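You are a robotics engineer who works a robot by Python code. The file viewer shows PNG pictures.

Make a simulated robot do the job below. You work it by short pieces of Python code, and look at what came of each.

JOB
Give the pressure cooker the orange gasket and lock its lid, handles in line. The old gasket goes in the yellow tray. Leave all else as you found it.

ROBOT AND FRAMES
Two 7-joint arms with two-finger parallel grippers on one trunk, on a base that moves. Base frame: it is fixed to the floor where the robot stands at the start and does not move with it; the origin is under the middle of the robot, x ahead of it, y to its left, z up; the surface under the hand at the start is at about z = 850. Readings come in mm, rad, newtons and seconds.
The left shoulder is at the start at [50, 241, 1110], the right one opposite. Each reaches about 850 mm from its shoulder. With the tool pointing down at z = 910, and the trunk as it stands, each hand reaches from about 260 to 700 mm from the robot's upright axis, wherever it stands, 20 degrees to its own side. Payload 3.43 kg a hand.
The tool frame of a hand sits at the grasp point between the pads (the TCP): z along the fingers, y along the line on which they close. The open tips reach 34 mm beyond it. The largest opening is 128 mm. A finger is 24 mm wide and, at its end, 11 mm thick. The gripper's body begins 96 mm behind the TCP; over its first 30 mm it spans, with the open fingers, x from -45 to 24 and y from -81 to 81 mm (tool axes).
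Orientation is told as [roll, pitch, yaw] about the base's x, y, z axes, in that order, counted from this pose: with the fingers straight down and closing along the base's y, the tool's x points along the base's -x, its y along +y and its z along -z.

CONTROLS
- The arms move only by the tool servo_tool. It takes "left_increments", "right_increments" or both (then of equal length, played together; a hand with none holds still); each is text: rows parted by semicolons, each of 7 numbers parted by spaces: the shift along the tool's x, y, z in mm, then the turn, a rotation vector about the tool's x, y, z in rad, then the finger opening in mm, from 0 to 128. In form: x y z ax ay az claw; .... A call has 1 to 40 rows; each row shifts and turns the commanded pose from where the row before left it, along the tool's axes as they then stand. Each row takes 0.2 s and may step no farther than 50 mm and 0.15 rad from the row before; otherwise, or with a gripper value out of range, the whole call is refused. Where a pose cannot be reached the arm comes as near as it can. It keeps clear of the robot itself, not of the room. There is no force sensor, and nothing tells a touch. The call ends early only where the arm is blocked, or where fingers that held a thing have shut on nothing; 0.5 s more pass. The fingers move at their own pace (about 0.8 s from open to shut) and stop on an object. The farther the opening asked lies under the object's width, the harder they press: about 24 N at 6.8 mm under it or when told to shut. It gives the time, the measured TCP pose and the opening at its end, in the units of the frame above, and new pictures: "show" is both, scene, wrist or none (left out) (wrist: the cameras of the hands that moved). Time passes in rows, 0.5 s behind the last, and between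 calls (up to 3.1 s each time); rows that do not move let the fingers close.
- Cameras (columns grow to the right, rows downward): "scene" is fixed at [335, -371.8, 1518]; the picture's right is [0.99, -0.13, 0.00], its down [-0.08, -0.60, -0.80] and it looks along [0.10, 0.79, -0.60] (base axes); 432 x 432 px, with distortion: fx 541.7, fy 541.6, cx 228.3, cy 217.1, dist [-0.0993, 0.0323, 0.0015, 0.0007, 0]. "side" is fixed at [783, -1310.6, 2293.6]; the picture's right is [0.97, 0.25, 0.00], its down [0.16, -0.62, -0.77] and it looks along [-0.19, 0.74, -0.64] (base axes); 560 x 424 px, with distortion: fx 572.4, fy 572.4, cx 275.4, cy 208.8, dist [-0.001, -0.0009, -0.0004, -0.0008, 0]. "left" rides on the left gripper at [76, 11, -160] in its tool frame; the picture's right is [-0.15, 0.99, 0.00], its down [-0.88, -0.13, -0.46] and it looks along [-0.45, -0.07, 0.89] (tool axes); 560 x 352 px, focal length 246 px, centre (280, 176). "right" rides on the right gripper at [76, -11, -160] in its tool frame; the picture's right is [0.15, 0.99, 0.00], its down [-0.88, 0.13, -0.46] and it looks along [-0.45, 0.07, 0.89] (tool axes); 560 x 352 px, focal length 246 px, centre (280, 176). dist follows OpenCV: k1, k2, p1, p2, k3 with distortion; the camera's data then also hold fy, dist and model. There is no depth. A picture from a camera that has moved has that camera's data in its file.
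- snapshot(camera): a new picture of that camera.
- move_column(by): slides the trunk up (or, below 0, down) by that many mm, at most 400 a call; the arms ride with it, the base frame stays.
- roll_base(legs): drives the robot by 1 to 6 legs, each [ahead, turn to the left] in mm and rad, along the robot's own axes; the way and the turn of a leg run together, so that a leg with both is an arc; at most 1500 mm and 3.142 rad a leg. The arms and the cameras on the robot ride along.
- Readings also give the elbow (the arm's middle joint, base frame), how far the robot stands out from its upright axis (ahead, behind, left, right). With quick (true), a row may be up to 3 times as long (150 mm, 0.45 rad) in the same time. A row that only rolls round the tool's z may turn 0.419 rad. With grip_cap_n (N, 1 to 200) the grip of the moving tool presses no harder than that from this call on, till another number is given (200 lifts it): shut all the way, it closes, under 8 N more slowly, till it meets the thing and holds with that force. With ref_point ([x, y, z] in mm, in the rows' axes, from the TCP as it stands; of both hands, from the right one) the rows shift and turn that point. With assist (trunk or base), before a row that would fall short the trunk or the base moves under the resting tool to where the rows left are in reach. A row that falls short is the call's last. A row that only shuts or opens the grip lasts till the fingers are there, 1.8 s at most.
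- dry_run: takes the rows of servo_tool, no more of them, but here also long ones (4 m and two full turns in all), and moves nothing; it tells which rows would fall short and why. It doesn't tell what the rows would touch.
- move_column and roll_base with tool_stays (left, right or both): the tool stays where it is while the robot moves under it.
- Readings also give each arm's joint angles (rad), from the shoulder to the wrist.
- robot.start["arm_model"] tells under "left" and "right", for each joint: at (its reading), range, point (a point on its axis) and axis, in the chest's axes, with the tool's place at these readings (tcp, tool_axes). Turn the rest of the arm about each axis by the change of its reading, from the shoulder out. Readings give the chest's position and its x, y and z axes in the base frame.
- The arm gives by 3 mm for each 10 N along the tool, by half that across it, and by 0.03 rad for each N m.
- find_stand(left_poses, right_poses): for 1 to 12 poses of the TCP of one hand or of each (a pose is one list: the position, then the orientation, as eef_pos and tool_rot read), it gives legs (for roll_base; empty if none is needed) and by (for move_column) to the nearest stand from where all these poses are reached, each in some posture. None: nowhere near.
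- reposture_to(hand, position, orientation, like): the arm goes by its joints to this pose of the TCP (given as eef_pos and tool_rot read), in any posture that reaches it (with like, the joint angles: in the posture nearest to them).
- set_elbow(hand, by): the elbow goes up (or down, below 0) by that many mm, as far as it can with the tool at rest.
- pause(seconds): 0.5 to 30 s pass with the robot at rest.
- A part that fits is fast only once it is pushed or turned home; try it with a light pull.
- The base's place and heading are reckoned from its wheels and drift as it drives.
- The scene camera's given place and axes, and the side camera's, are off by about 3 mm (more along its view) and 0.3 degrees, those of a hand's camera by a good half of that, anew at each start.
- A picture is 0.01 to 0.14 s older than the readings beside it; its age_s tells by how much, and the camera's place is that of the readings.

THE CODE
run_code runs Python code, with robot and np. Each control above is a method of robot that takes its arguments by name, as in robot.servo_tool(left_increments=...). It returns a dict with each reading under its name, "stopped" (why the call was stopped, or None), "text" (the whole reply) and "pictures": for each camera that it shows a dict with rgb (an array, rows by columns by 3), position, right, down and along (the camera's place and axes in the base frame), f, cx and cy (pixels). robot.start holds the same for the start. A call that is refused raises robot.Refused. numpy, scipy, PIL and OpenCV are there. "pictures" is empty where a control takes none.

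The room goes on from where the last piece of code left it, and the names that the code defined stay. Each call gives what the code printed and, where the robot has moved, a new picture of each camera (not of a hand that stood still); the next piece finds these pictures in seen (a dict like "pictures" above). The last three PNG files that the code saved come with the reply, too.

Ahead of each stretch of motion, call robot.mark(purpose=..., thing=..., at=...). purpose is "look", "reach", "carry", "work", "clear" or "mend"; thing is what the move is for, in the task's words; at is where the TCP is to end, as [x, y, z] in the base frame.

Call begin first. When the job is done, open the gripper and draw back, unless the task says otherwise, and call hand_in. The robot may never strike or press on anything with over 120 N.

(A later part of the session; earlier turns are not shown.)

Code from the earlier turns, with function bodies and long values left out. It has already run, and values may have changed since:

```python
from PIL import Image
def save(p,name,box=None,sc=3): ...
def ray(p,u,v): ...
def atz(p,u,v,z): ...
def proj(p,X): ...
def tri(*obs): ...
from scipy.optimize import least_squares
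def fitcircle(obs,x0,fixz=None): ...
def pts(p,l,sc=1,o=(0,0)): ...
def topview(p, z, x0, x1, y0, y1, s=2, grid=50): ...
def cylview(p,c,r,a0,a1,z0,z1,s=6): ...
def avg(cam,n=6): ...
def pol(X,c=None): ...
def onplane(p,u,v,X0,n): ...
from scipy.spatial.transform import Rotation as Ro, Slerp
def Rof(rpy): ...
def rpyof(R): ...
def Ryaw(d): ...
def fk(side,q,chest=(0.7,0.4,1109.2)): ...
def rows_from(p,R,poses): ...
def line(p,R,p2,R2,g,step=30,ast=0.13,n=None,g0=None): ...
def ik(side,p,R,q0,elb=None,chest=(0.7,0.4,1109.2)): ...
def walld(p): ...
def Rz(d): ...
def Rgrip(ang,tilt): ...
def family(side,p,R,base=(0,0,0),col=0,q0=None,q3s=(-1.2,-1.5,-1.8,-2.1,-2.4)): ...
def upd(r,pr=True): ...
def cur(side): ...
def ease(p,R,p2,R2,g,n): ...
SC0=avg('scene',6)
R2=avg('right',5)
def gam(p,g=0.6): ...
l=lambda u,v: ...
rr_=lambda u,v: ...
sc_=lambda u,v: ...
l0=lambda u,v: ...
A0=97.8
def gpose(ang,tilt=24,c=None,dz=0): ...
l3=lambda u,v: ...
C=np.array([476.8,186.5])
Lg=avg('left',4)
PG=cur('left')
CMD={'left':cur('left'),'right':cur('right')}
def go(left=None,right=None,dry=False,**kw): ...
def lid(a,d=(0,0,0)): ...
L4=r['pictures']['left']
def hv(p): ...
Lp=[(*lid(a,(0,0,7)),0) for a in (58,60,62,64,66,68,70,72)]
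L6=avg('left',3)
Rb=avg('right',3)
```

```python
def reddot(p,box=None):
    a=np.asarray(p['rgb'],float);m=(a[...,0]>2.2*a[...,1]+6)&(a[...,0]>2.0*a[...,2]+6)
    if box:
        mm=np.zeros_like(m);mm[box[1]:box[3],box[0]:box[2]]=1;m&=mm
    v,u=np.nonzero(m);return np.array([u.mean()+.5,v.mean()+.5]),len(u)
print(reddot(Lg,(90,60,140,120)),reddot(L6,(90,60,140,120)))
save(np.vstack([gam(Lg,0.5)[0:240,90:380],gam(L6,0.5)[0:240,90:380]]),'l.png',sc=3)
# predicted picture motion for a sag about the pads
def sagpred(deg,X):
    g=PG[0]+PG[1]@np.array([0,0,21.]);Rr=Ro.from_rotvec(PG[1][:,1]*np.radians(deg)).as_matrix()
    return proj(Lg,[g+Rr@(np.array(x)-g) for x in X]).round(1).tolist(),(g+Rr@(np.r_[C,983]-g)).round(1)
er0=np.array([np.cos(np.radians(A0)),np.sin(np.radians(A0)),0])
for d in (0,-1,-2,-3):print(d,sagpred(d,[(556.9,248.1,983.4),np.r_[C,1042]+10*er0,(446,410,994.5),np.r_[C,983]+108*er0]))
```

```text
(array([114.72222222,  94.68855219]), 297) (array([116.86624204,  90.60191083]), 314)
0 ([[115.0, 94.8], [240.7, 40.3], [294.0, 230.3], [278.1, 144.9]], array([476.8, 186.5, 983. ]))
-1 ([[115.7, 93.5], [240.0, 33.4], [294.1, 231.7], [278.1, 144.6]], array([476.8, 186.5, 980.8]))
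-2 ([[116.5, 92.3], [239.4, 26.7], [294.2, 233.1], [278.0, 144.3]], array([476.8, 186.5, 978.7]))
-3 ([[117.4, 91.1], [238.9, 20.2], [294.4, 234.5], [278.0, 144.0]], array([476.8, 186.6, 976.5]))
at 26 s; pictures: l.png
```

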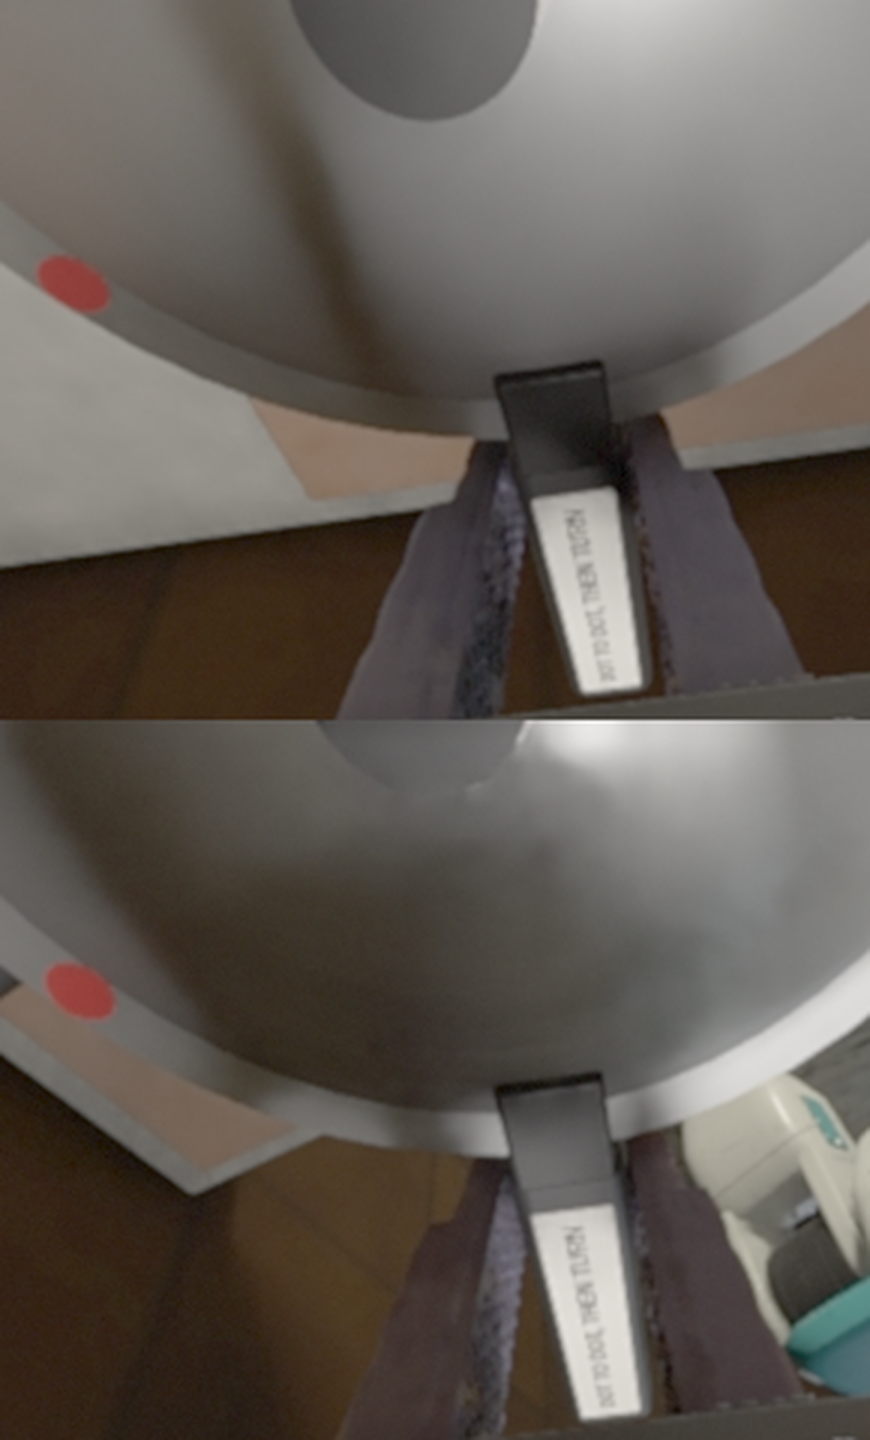

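```python
def lid2(a,d=(0,0,0),comp=2.4):
    p,R=lid(a,d);g=p+R@np.array([0,0,21.]);Rr=Ro.from_rotvec(R[:,1]*np.radians(comp)).as_matrix()
    return g+Rr@(p-g),Rr@R
robot.mark(purpose='carry',thing='lid of the pressure cooker (lift off)',at=lid2(71,(0,0,24))[0].round().tolist())
Lp=[(*lid2(a,(0,0,z),c),0) for a,z,c in ((71.5,7,1),(71,7.5,2),(71,9,2.6),(71,12,2.8),(71,15,2.8),(71,18,2.8),(71,21,2.8))]
if go(Lp,dry=True): r=go(Lp,show='both')
L7=avg('left',3);Rb=avg('right',3)
print(reddot(L7,(90,40,160,120)))
save(gam(Rb),'r.png',box=(310,25,540,205),sc=6)
save(gam(r['pictures']['scene']),'sc.png',box=(170,180,370,390),sc=5)
```

```text
dry: every row is in reach
stopped: None
  t 27.5
  left_eef_pos [362.1, 210.9, 1023.1]
  left_tool_rot [-0.004, -0.38, 2.945]
  left_opening 29.9
  left_joint angles [1.777, -0.143, -1.74, 1.077, -1.154, 1.848, 0.407]
  left_elbow [186.6, 344.6, 1256.5]
  right_eef_pos [490.5, -66.9, 1061.3]
  right_tool_rot [0.431, -0.001, 0.006]
  right_opening 39.6
  right_joint angles [1.632, 1.621, -1.354, 2.162, -1.244, 1.405, -1.983]
  right_elbow [354.4, -422.1, 1203.9]
  robot x, y, heading [1.5, -3.9, 0.604]
  chest position [0.6, 1.1, 1200.7]
  elbow-wall 15
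  err left [-0.2  0.8  1.1] [ 0.004  0.01  -0.001]
(array([121.85880399,  84.09136213]), 301)
at 28 s; pictures: scene, left, side, r.png, sc.png
```

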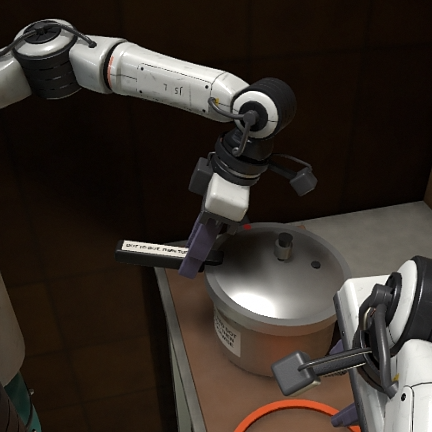

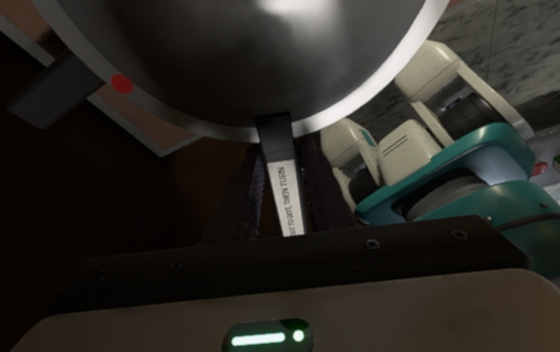

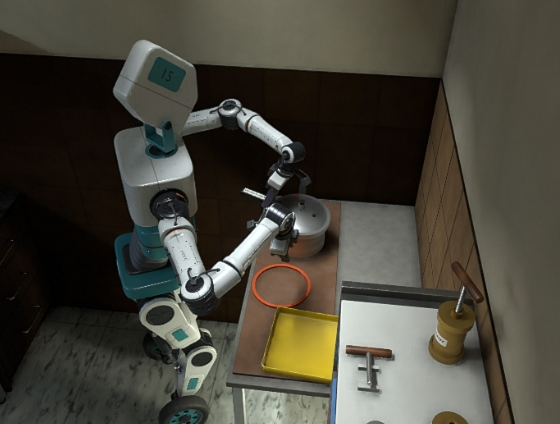

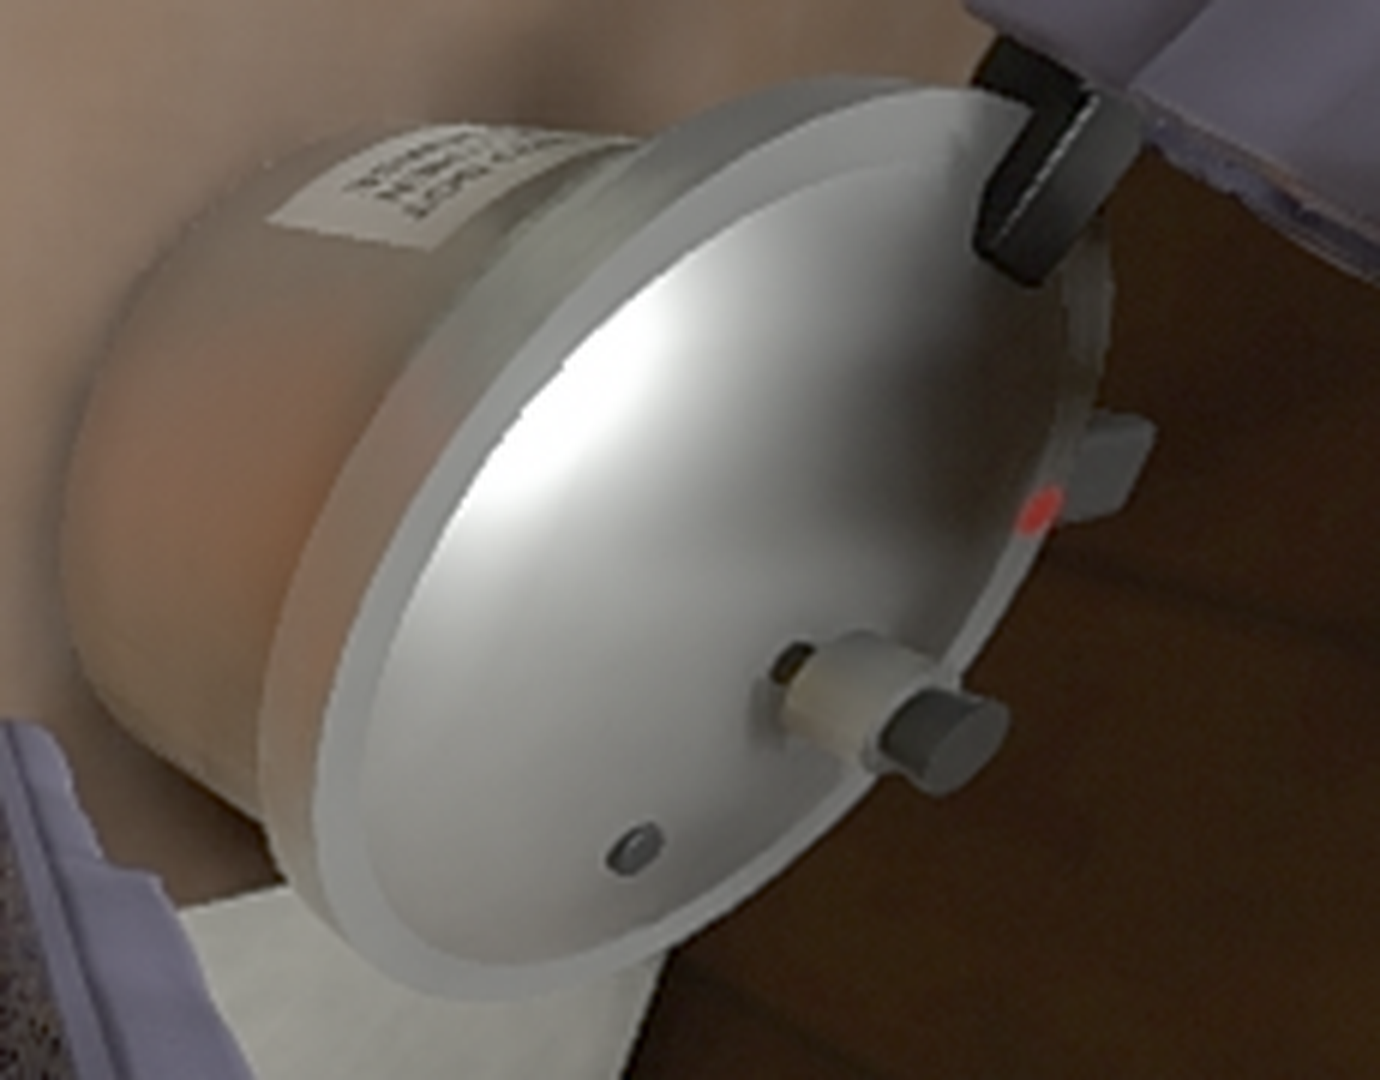

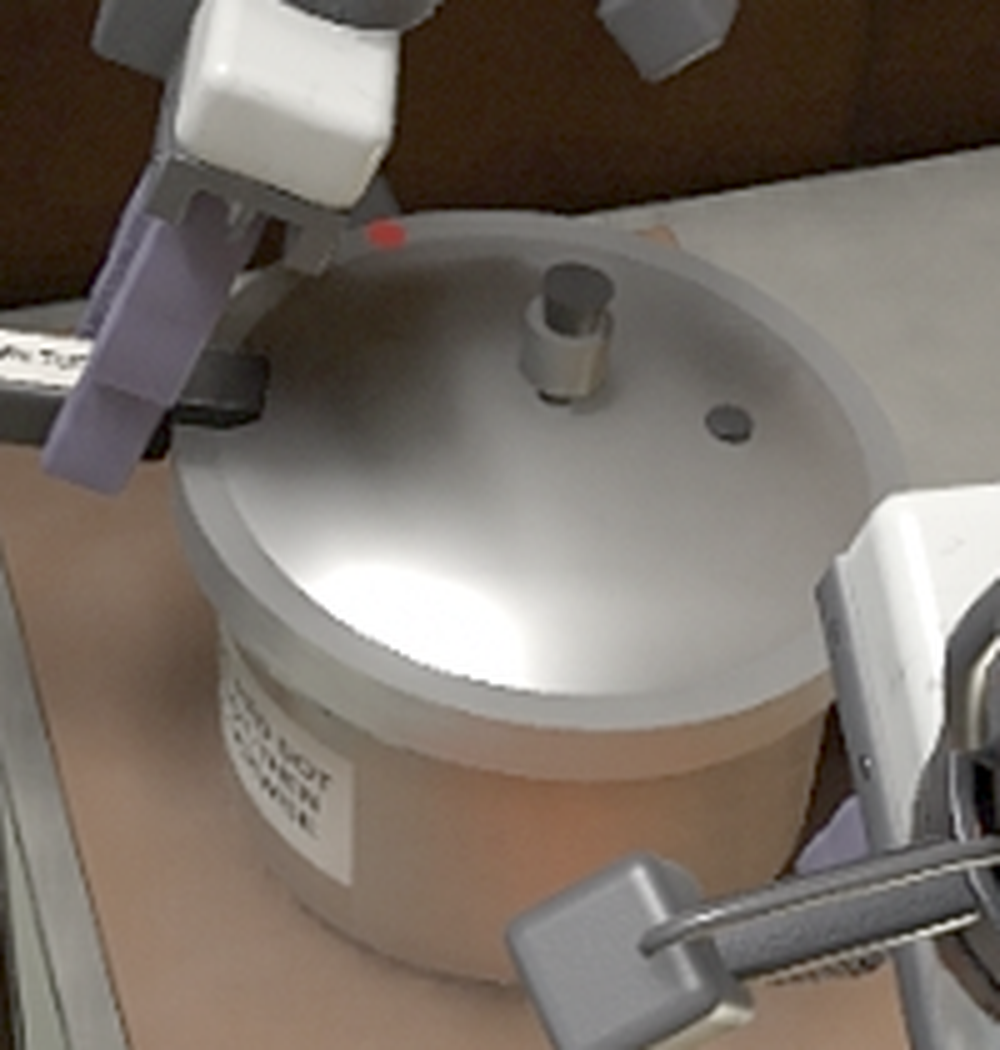

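```python
SCb=avg('scene',8);Rb=avg('right',8);SDb=avg('side',8);L7=avg('left',6)
def stretch(a,lo=1,hi=99):
    a=np.asarray(a,float);l_,h_=np.percentile(a,[lo,hi]);return np.clip((a-l_)/(h_-l_),0,1)**0.8*255
save(stretch(SCb['rgb'][280:350,200:300],1,80),'sc.png',sc=12)
save(stretch(Rb['rgb'][35:100,360:440],1,85),'r.png',sc=14)
save(gam(L7,0.45),'l.png',box=(0,0,300,200),sc=4)
```

```text
at 28 s; pictures: sc.png, r.png, l.png
```

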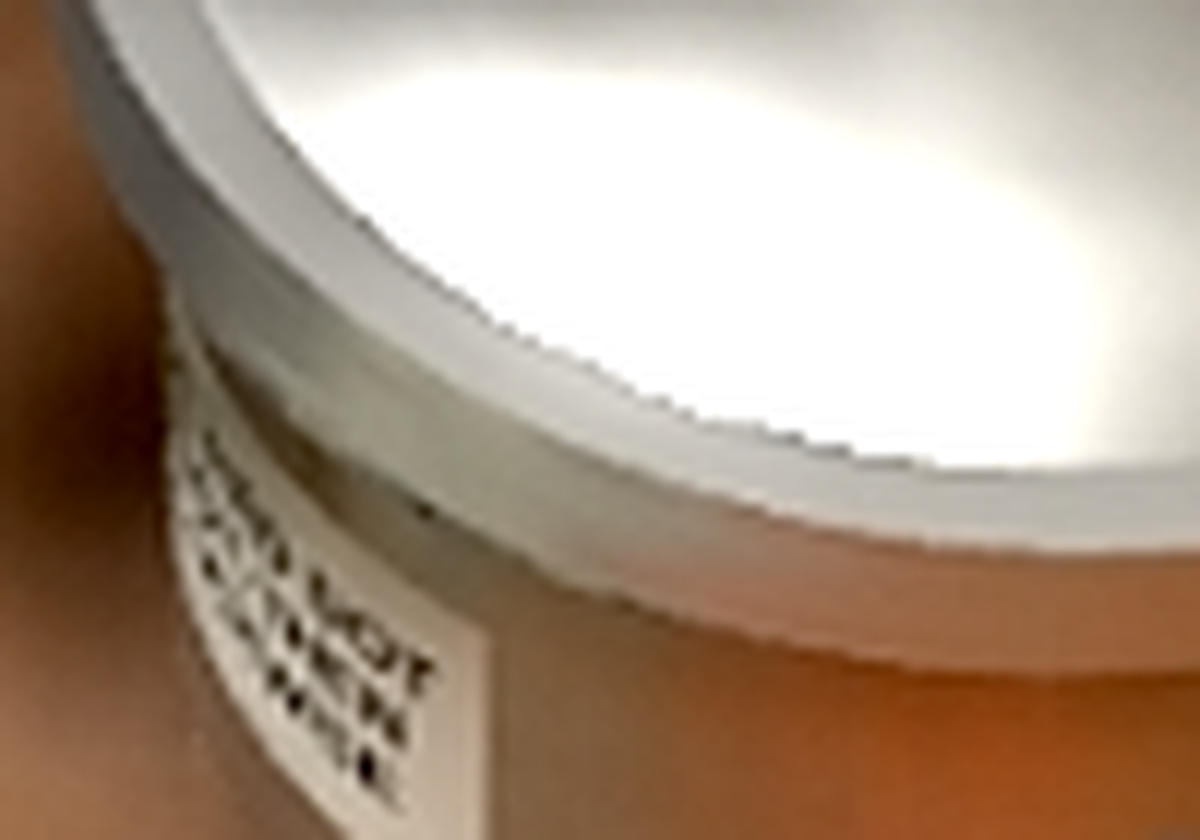

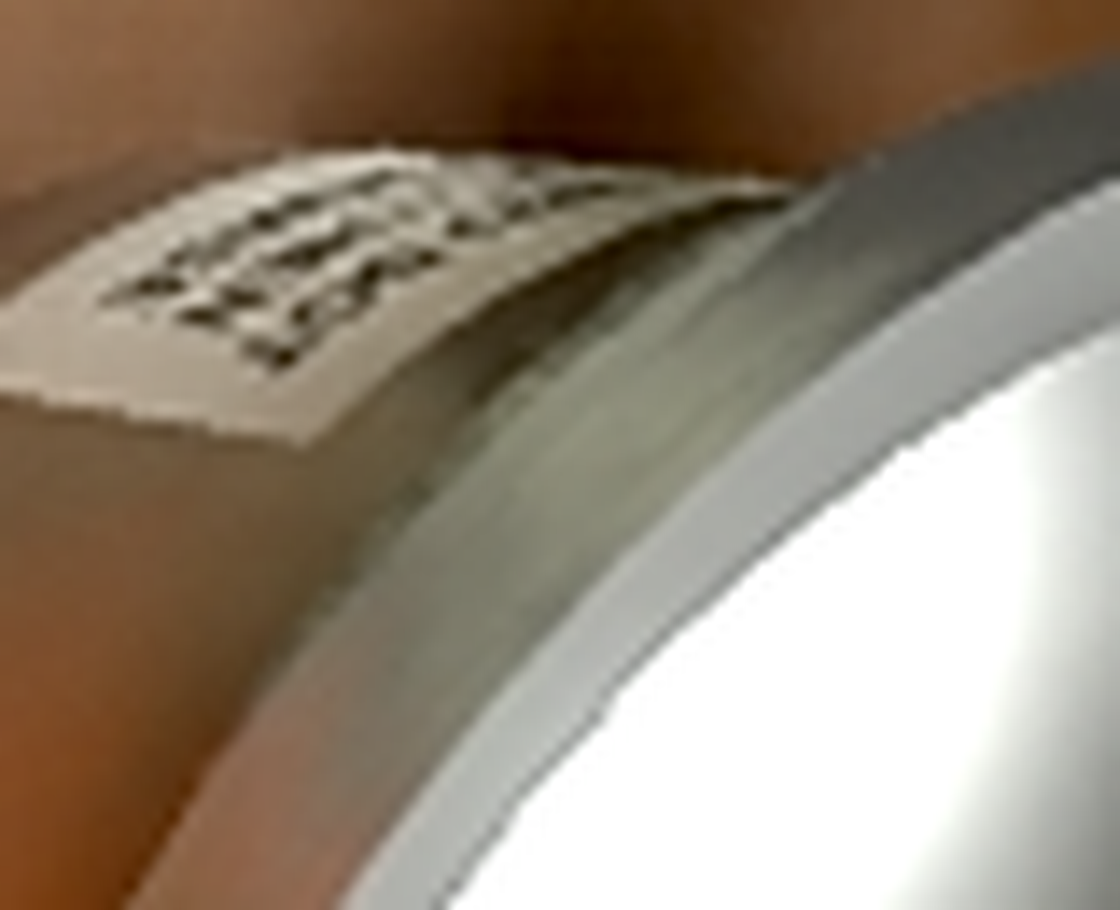

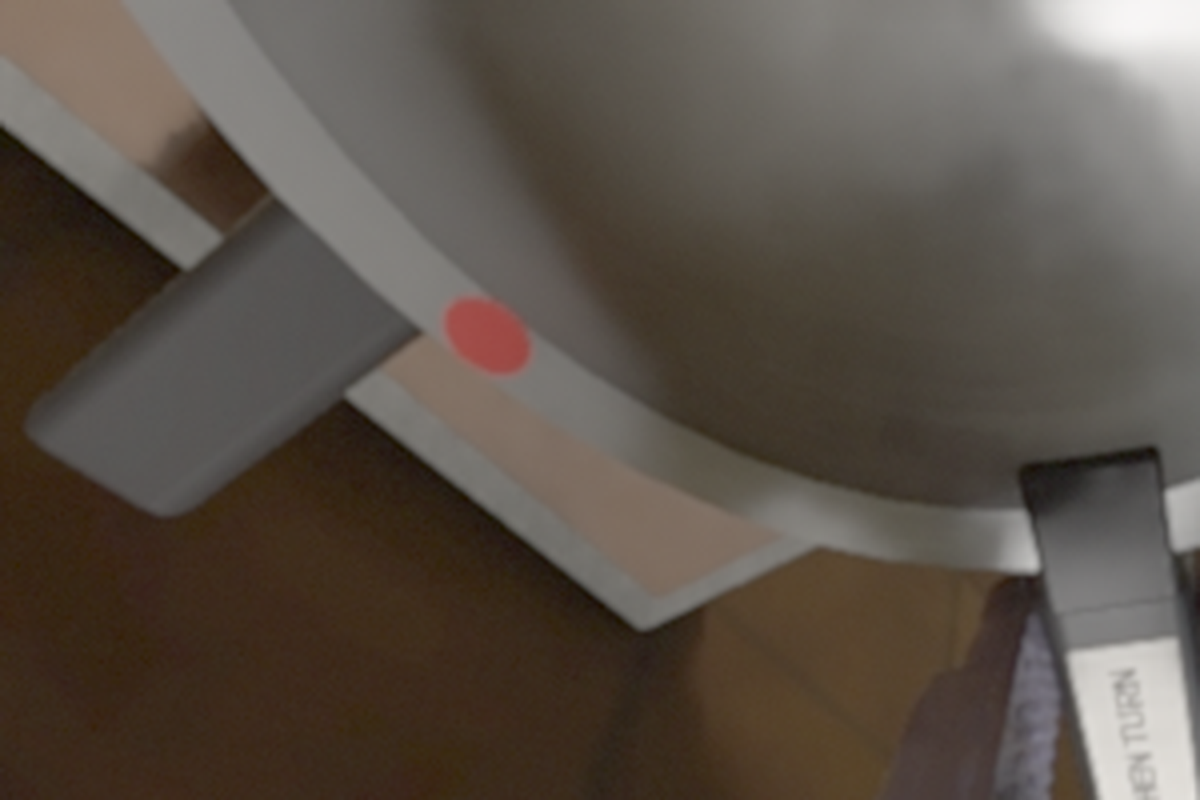

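```python
print(pol(atz(SCb,235.4,322.7,968),(481,182)))
def rot_about(pose,pt,axis,deg,d=(0,0,0)):
    Rr=Ro.from_rotvec(np.array(axis)*np.radians(deg)).as_matrix();pt=np.array(pt,float)
    return pt+Rr@(pose[0]-pt)+np.array(d,float),Rr@pose[1]
def uvec(a): return np.array([np.cos(np.radians(a)),np.sin(np.radians(a)),0])
P_a=CMD['left'];piv=np.r_[C,978]-97*uvec(A0+71);ax=uvec(A0+71+90);print(P_a[1][:,1],ax)
Lp=[(*rot_about(P_a,piv,ax,-d),0) for d in (1,3,5,7)];print(Lp[-1][0])
if go(Lp,dry=True): r=go(Lp,show='both')
SCb=avg('scene',6);Rb=avg('right',6);L7=avg('left',3);print(reddot(L7,(90,40,160,120)))
save(gam(SCb),'sc.png',box=(190,240,330,360),sc=9)
save(gam(Rb),'r.png',box=(340,25,500,175),sc=8)
```

```text
(99.6, -137.1, 968.0)
[-0.19594439 -0.98061331 -0.0018278 ] [-0.19423435 -0.98095516  0.        ]
[ 369.14079528  208.78060259 1047.73250451]
dry: every row is in reach
stopped: None
  t 28.7
  left_eef_pos [368.1, 209.2, 1046.9]
  left_tool_rot [-0.003, -0.495, 2.941]
  left_opening 29.9
  left_joint angles [1.813, -0.288, -1.82, 0.801, -1.056, 1.99, 0.269]
  left_elbow [199.0, 297.4, 1265.0]
  right_eef_pos [490.6, -66.9, 1061.4]
  right_tool_rot [0.431, -0.001, 0.006]
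  right_opening 39.6
  right_joint angles [1.63, 1.621, -1.354, 2.162, -1.244, 1.403, -1.983]
  right_elbow [356.0, -423.0, 1202.0]
  robot x, y, heading [1.5, -3.9, 0.604]
  chest position [0.6, 1.1, 1201.1]
  elbow-wall 63
  err left [-1.   0.4 -0.8] [ 0.002  0.003 -0.005]
(array([122.07666667,  83.79666667]), 300)
at 29 s; pictures: scene, left, side, sc.png, r.png
```

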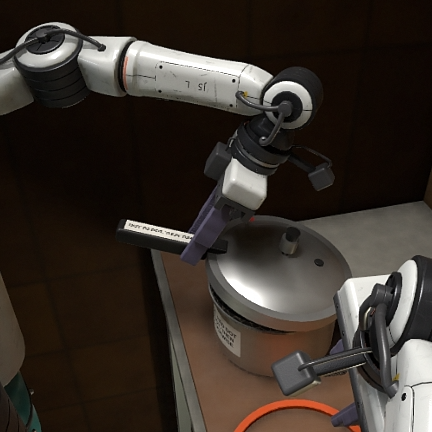

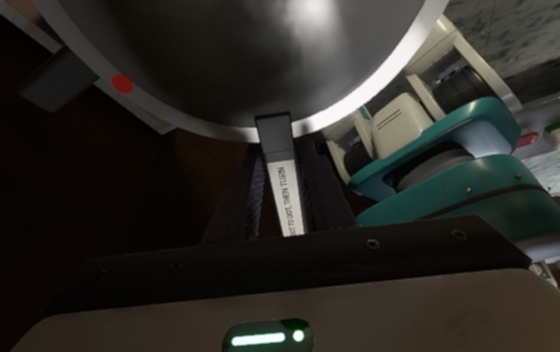

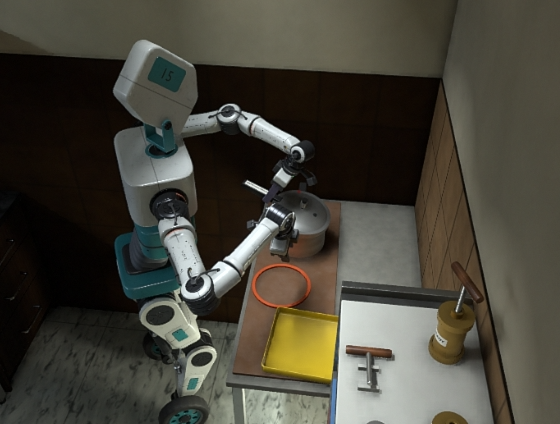

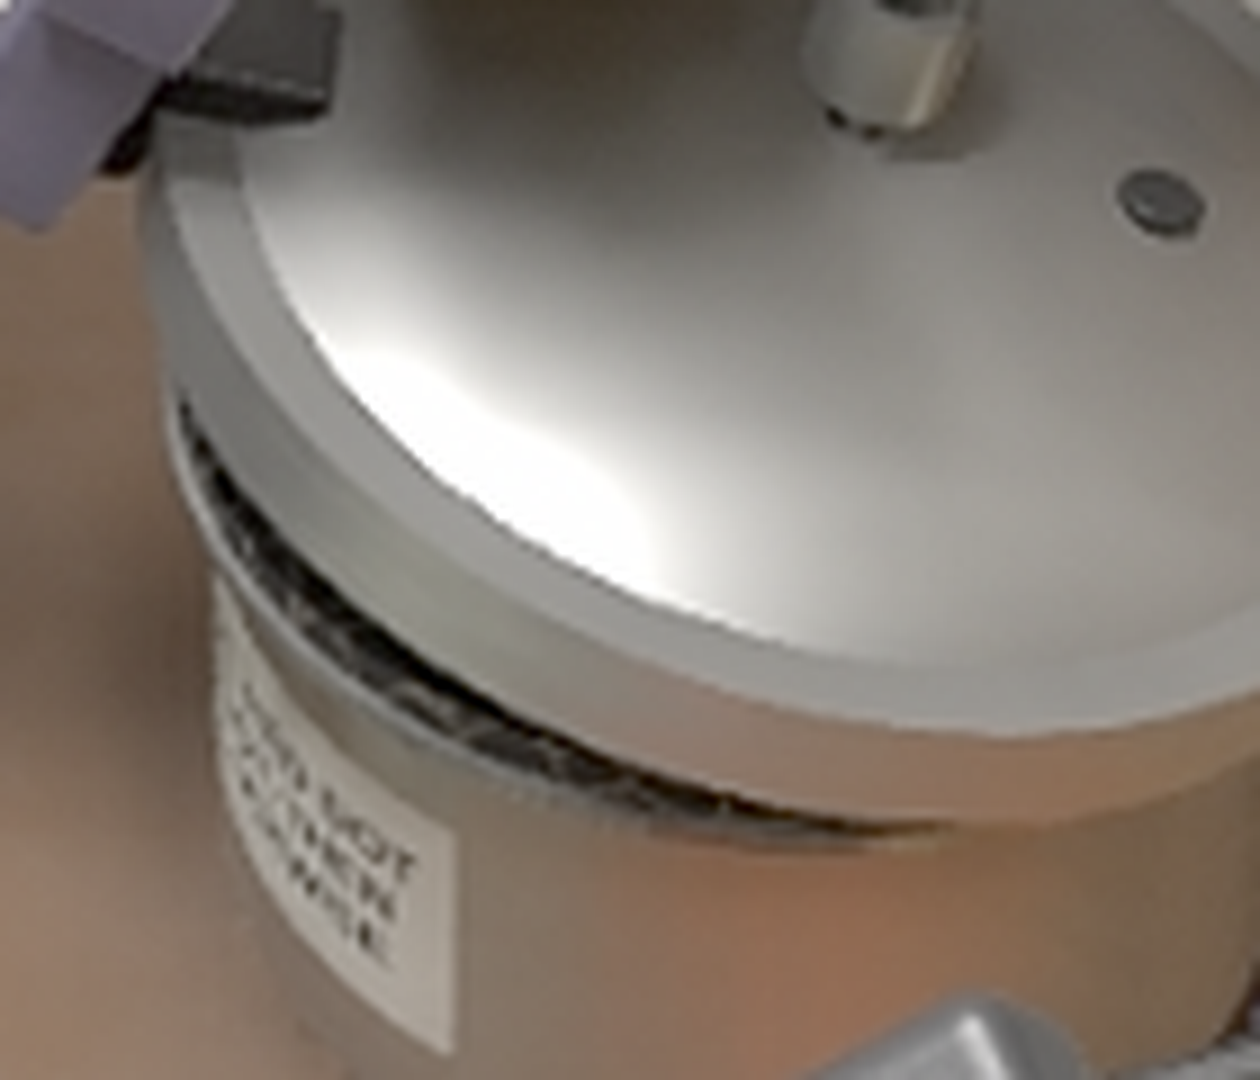

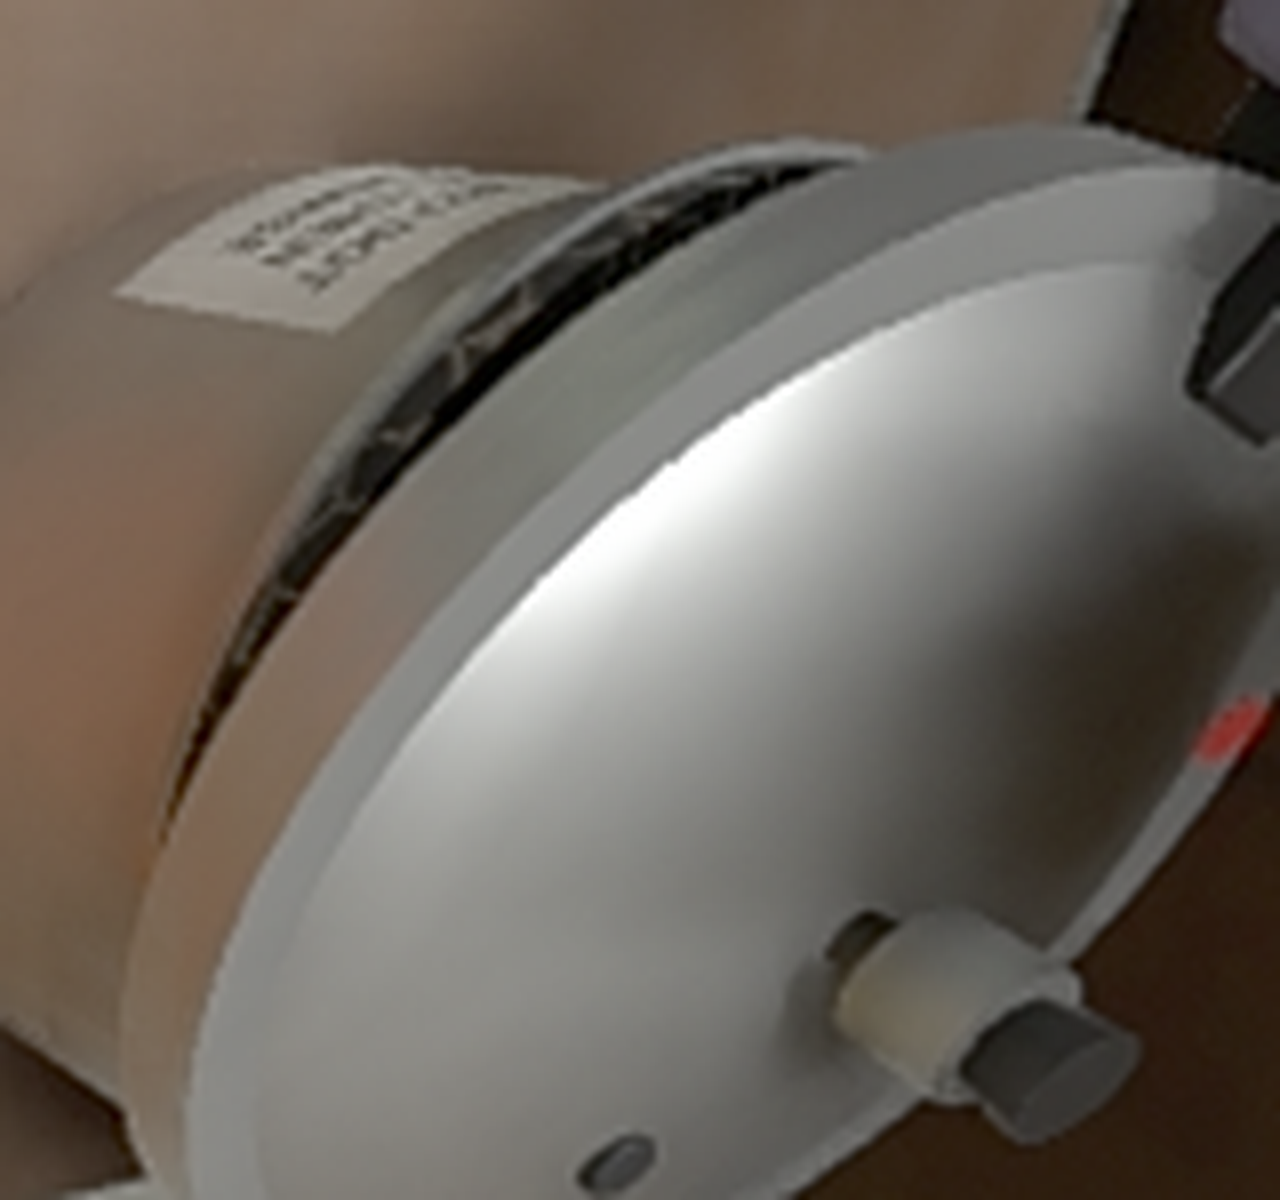

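```python
P_b=CMD['left'];gp=P_b[0]+P_b[1]@np.array([0,0,21.]);far=-uvec(A0+71)
Lp=[(*rot_about(P_b,gp,ax,d,far*s+[0,0,z]),0) for d,s,z in ((0,2,0),(0.3,3.5,0),(1,4,0),(2,4,0),(3,4,1),(4,4,3),(4.5,4,6))]
if go(Lp,dry=True): r=go(Lp,show='both')
print(reddot(r['pictures']['left'],(90,40,160,120)))
SCb=avg('scene',3);Rb=avg('right',3);L7=avg('left',3);print(reddot(L7,(90,40,160,120)))
save(gam(SCb),'sc.png',box=(170,180,370,390),sc=5)
save(gam(Rb),'r.png',box=(310,15,560,205),sc=5.5)
```

```text
dry: every row is in reach
stopped: None
  t 30.4
  left_eef_pos [371.0, 209.3, 1053.6]
  left_tool_rot [-0.008, -0.415, 2.945]
  left_opening 30.0
  left_joint angles [1.85, -0.227, -1.792, 0.916, -1.061, 1.916, 0.319]
  left_elbow [195.5, 318.0, 1277.3]
  right_eef_pos [490.4, -67.0, 1061.4]
  right_tool_rot [0.433, 0.001, 0.007]
  right_opening 39.6
  right_joint angles [1.63, 1.621, -1.354, 2.162, -1.244, 1.403, -1.983]
  right_elbow [356.0, -423.0, 1202.0]
  robot x, y, heading [1.4, -3.9, 0.604]
  chest position [0.5, 1.1, 1201.0]
  elbow-wall 42
  err left [-0.6  1.  -0.9] [ 0.006  0.001 -0.003]
(array([127.95017182,  78.55154639]), 291)
(array([127.95051195,  78.55460751]), 293)
at 30 s; pictures: scene, left, side, sc.png, r.png
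```

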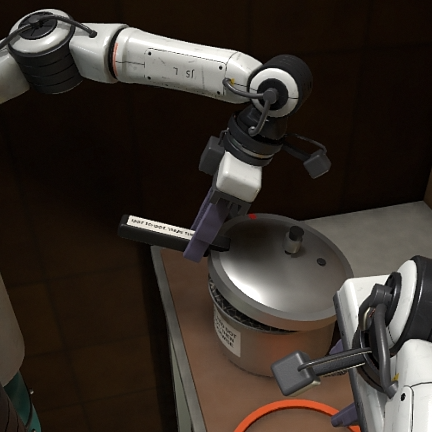

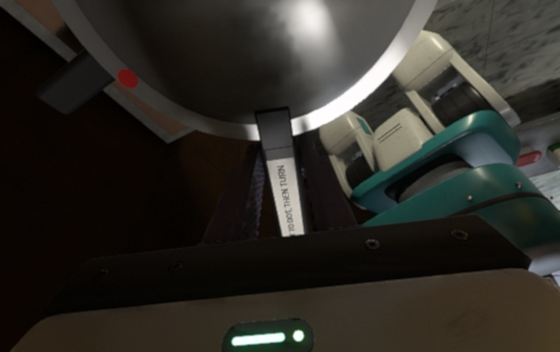

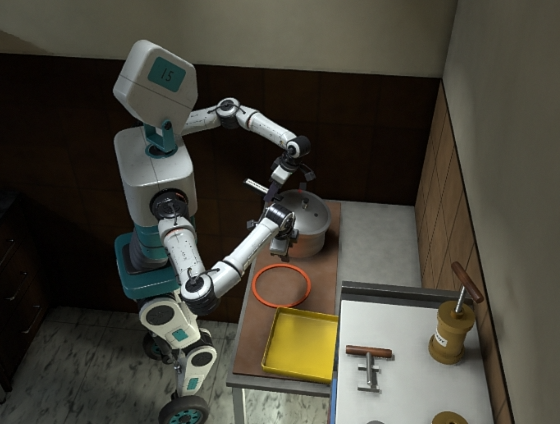

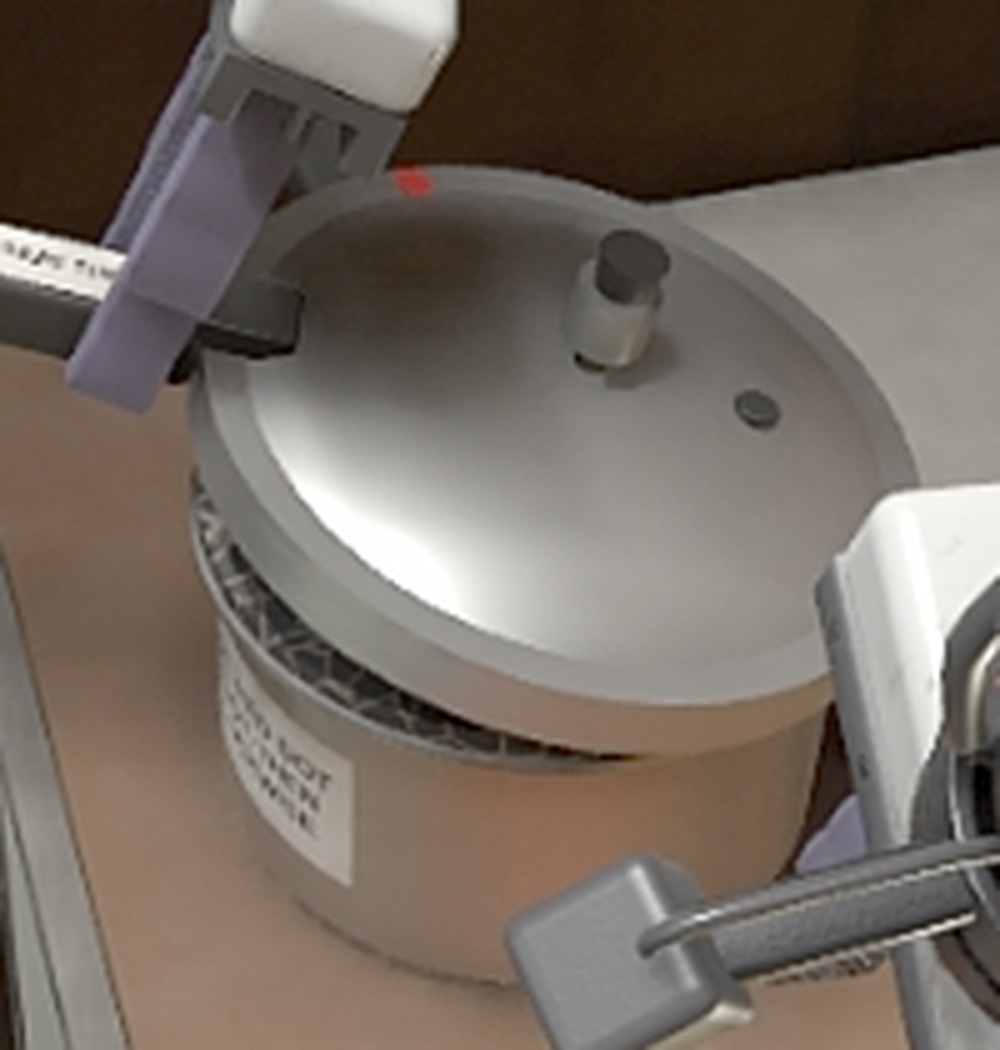

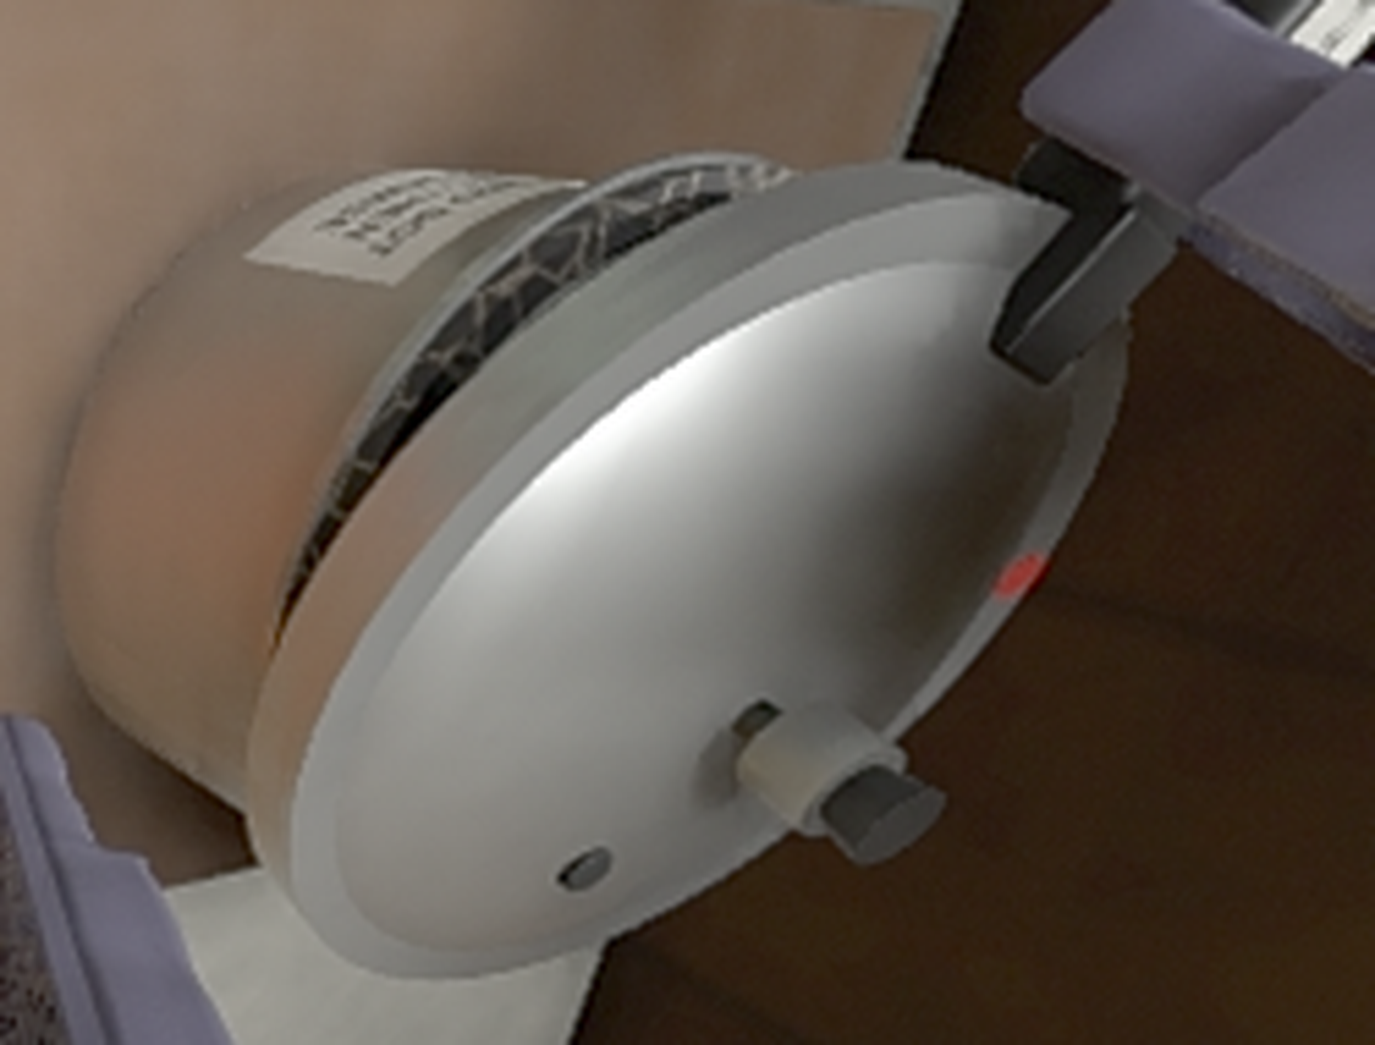

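```python
save(np.hstack([gam(Lg,0.45)[100:240,230:330],gam(L7,0.45)[100:240,230:330]]),'l.png',sc=7)
def Rknob(ang,tilt=0):
    # closes along the lid handle; camera on the +y side, tool leaning toward +y
    e=uvec(ang-90);t=np.radians(tilt);up=np.array([0,0,1.])
    z=-up*np.cos(t)+e*np.sin(t);x=e*np.cos(t)+up*np.sin(t)
    return np.stack([x,np.cross(z,x),z],1)
for tilt in (0,12,22):
    for nm,p in dict(g=(476,186,1040),up=(476,186,1080),h1=(470,290,1125),h2=(480,290,1125),h3=(475,320,1125),h4=(490,320,1125)).items():
        f=family('left',np.array(p,float),Rknob(169,tilt),(0,0,34.3),91,q0=[1.8,-.1,-1.5,1.0,-1.3,1.7,1.9],q3s=(-1.5,-1.7,-1.9))
        print(tilt,nm,[(round(walld(el)-64),round(float(q[5]),2),round(float(q[1]),2),round(float(q[6]),2),'' if ok else 'X') for q,el,ok in f],round(f[0][0][3],2) if f else None)
```

```text
0 g [(54, 1.68, -0.27, 1.87, ''), (56, 1.59, -0.27, 1.85, ''), (65, 1.5, -0.29, 1.81, '')] 0.81
0 up [(63, 1.73, -0.3, 1.83, ''), (67, 1.65, -0.3, 1.81, ''), (75, 1.57, -0.32, 1.77, '')] 0.74
0 h1 [(20, 1.81, -0.15, 1.61, ''), (23, 1.74, -0.15, 1.6, ''), (30, 1.67, -0.16, 1.56, '')] 0.66
0 h2 [(41, 1.82, -0.22, 1.55, ''), (43, 1.76, -0.22, 1.53, ''), (48, 1.71, -0.23, 1.51, '')] 0.52
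0 h3 [(23, 1.82, -0.16, 1.5, ''), (26, 1.76, -0.16, 1.49, ''), (31, 1.71, -0.17, 1.46, '')] 0.54
0 h4 [] None
12 g [(74, 1.75, -0.34, 1.94, ''), (77, 1.64, -0.34, 1.94, ''), (87, 1.54, -0.36, 1.92, '')] 0.85
12 up [(82, 1.79, -0.36, 1.91, ''), (86, 1.69, -0.36, 1.9, ''), (96, 1.59, -0.38, 1.87, '')] 0.79
12 h1 [(23, 1.82, -0.15, 1.72, ''), (27, 1.73, -0.16, 1.72, ''), (36, 1.64, -0.18, 1.69, '')] 0.81
12 h2 [(38, 1.82, -0.2, 1.67, ''), (42, 1.74, -0.21, 1.67, ''), (49, 1.66, -0.22, 1.64, '')] 0.71
12 h3 [(17, 1.81, -0.14, 1.64, ''), (20, 1.73, -0.14, 1.63, ''), (29, 1.65, -0.16, 1.61, '')] 0.74
12 h4 [(45, 1.8, -0.23, 1.55, ''), (47, 1.74, -0.23, 1.54, ''), (53, 1.68, -0.24, 1.53, '')] 0.56
22 g [(94, 1.82, -0.4, 1.99, ''), (97, 1.71, -0.4, 2.01, 'X'), (107, 1.6, -0.43, 2.0, 'X')] 0.86
22 up [(101, 1.85, -0.42, 1.95, 'X'), (105, 1.74, -0.42, 1.96, 'X'), (115, 1.64, -0.44, 1.94, 'X')] 0.81
22 h1 [(30, 1.86, -0.18, 1.8, ''), (35, 1.75, -0.18, 1.81, ''), (46, 1.65, -0.2, 1.79, '')] 0.9
22 h2 [(43, 1.85, -0.22, 1.75, ''), (47, 1.75, -0.22, 1.76, ''), (57, 1.66, -0.25, 1.75, '')] 0.81
22 h3 [(19, 1.84, -0.14, 1.73, ''), (24, 1.74, -0.15, 1.74, ''), (34, 1.64, -0.17, 1.72, '')] 0.86
22 h4 [(41, 1.82, -0.22, 1.65, ''), (45, 1.74, -0.22, 1.66, ''), (53, 1.66, -0.24, 1.65, '')] 0.72
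at 30 s; pictures: l.png
```

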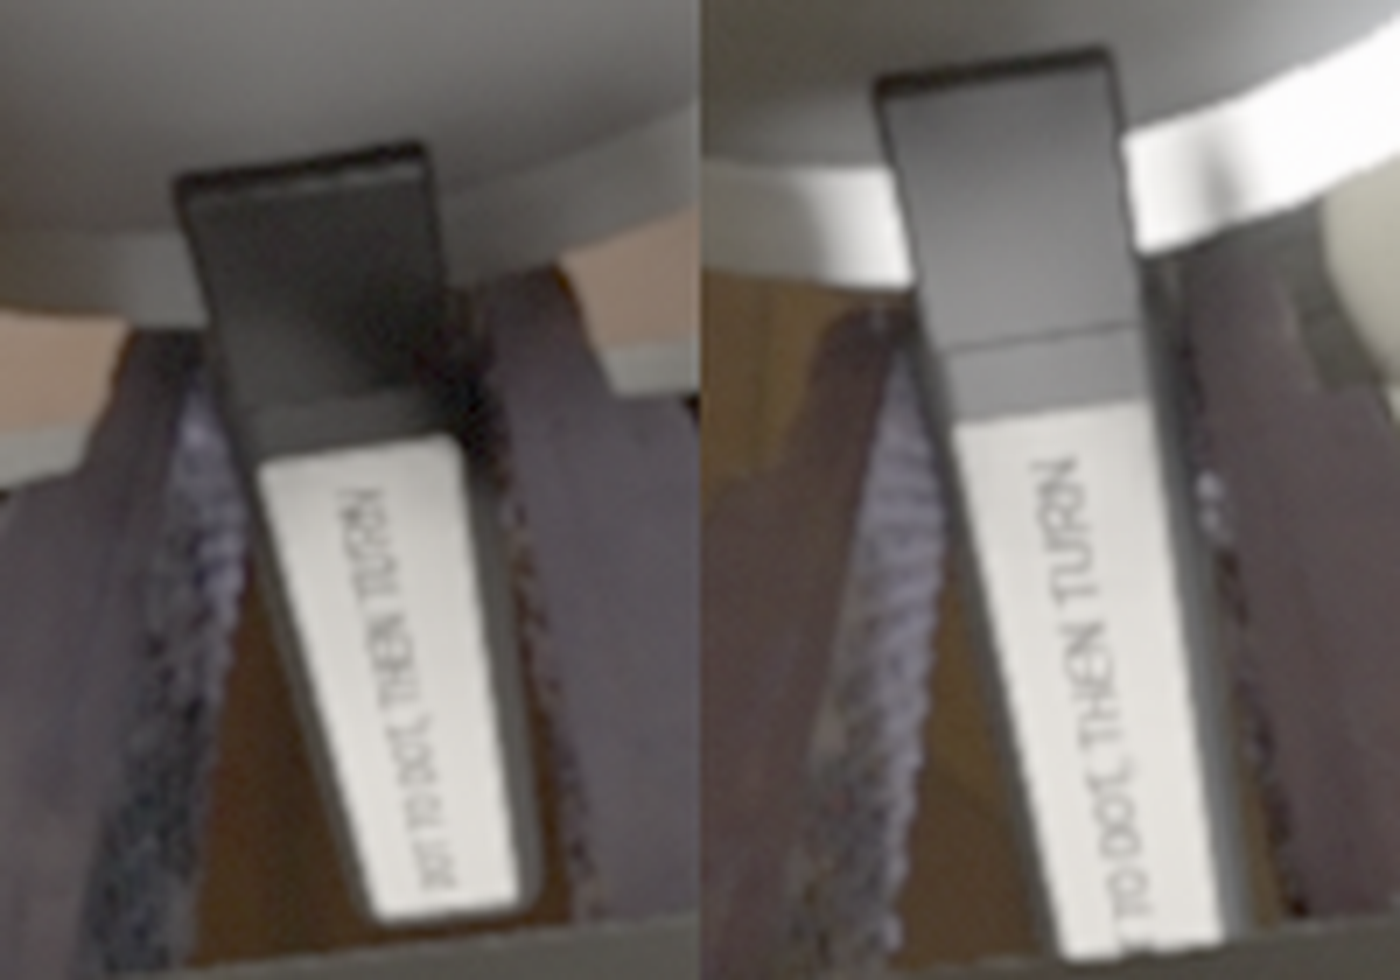

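```python
f0=[((262,467),994),((456,434),994),((175,180),994),((425,143),994),((420,838),994)]
f1=[(253,424),(448,400),(173,76),(408,45),(440,905)]
X0=[atz(Lg,230+u/7,100+v/7,z) for (u,v),z in f0[:4]]+[atz(Lg,114.7,94.7,983.4),atz(Lg,230+180/7,100+328/7,983)]
U1=np.array([(230+u/7,100+v/7) for u,v in f1[:4]]+[(127.95,78.55),(230+175/7,100+290/7)])
XT=[PG[1].T@(x-PG[0])-[0,0,21] for x in X0];pc,Rc=cur('left')
def res(q):
    Rr=Ro.from_rotvec([0,np.radians(q[0]),0]).as_matrix()
    return (proj(L7,[pc+Rc@(Rr@x+[q[1],0,21+q[2]]) for x in XT])-U1).ravel()
s=least_squares(res,[-14,0,0]);print(s.x,s.fun.round(1))
# lower along the hinge's arc, the tool's lean kept
pe,Re=lid(71,(-1,0,0.5));p0,R0_=CMD['left']
Lp=[]
for k in (0.08,0.22,0.38,0.54,0.68,0.8,0.89,0.95,1.0):
    p=p0+(pe-p0)*k;p[:2]=p0[:2]+(pe-p0)[:2]*(0.35*k+0.65*(1-(1-k)**2))
    Lp.append((p,R0_@Ro.from_rotvec(k*Ro.from_matrix(R0_.T@Re).as_rotvec()).as_matrix(),0))
print(p0,pe)
if abs(s.x[1])<3 and abs(s.x[2])<4:
    robot.mark(purpose='mend',thing='lid of the pressure cooker (slipped in the fingers, lay it back)',at=pe.round().tolist())
    r=go(Lp,show='both')
    print(reddot(r['pictures']['left'],(90,40,160,120)))
    SCb=avg('scene',3);Rb=avg('right',3)
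    save(np.hstack([gam(SC0)[200:390,190:350],gam(SCb)[200:390,190:350]]),'sc.png',sc=4.5)
    save(gam(Rb),'r.png',box=(310,25,540,205),sc=6)
```

```text
[-13.95172401   0.57753667  -3.60555826] [ 3.   0.8  3.4 -0.9  2.2 -0.5  3.7 -1.5 -0.9  0.2  3.   0.4]
[ 371.60957119  208.2917718  1054.45273801] [ 362.24695512  209.94666284 1001.1       ]
stopped: None
  t 32.4
  left_eef_pos [360.3, 211.1, 1002.5]
  left_tool_rot [-0.002, -0.403, 2.938]
  left_opening 29.9
  left_joint angles [1.777, -0.173, -1.829, 1.045, -1.103, 1.805, 0.37]
  left_elbow [188.7, 335.3, 1255.8]
  right_eef_pos [489.9, -67.0, 1061.7]
  right_tool_rot [0.433, -0.001, 0.007]
  right_opening 39.6
  right_joint angles [1.63, 1.621, -1.354, 2.162, -1.244, 1.403, -1.983]
  right_elbow [356.0, -423.0, 1202.0]
  robot x, y, heading [1.4, -3.9, 0.604]
  chest position [-0.1, -0.3, 1200.0]
  elbow-wall 24
  err left [-1.9  1.2  1.4] [-0.003 -0.015 -0.007]
(array([116.81372549,  92.14705882]), 306)
at 32 s; pictures: scene, left, side, sc.png, r.png
```

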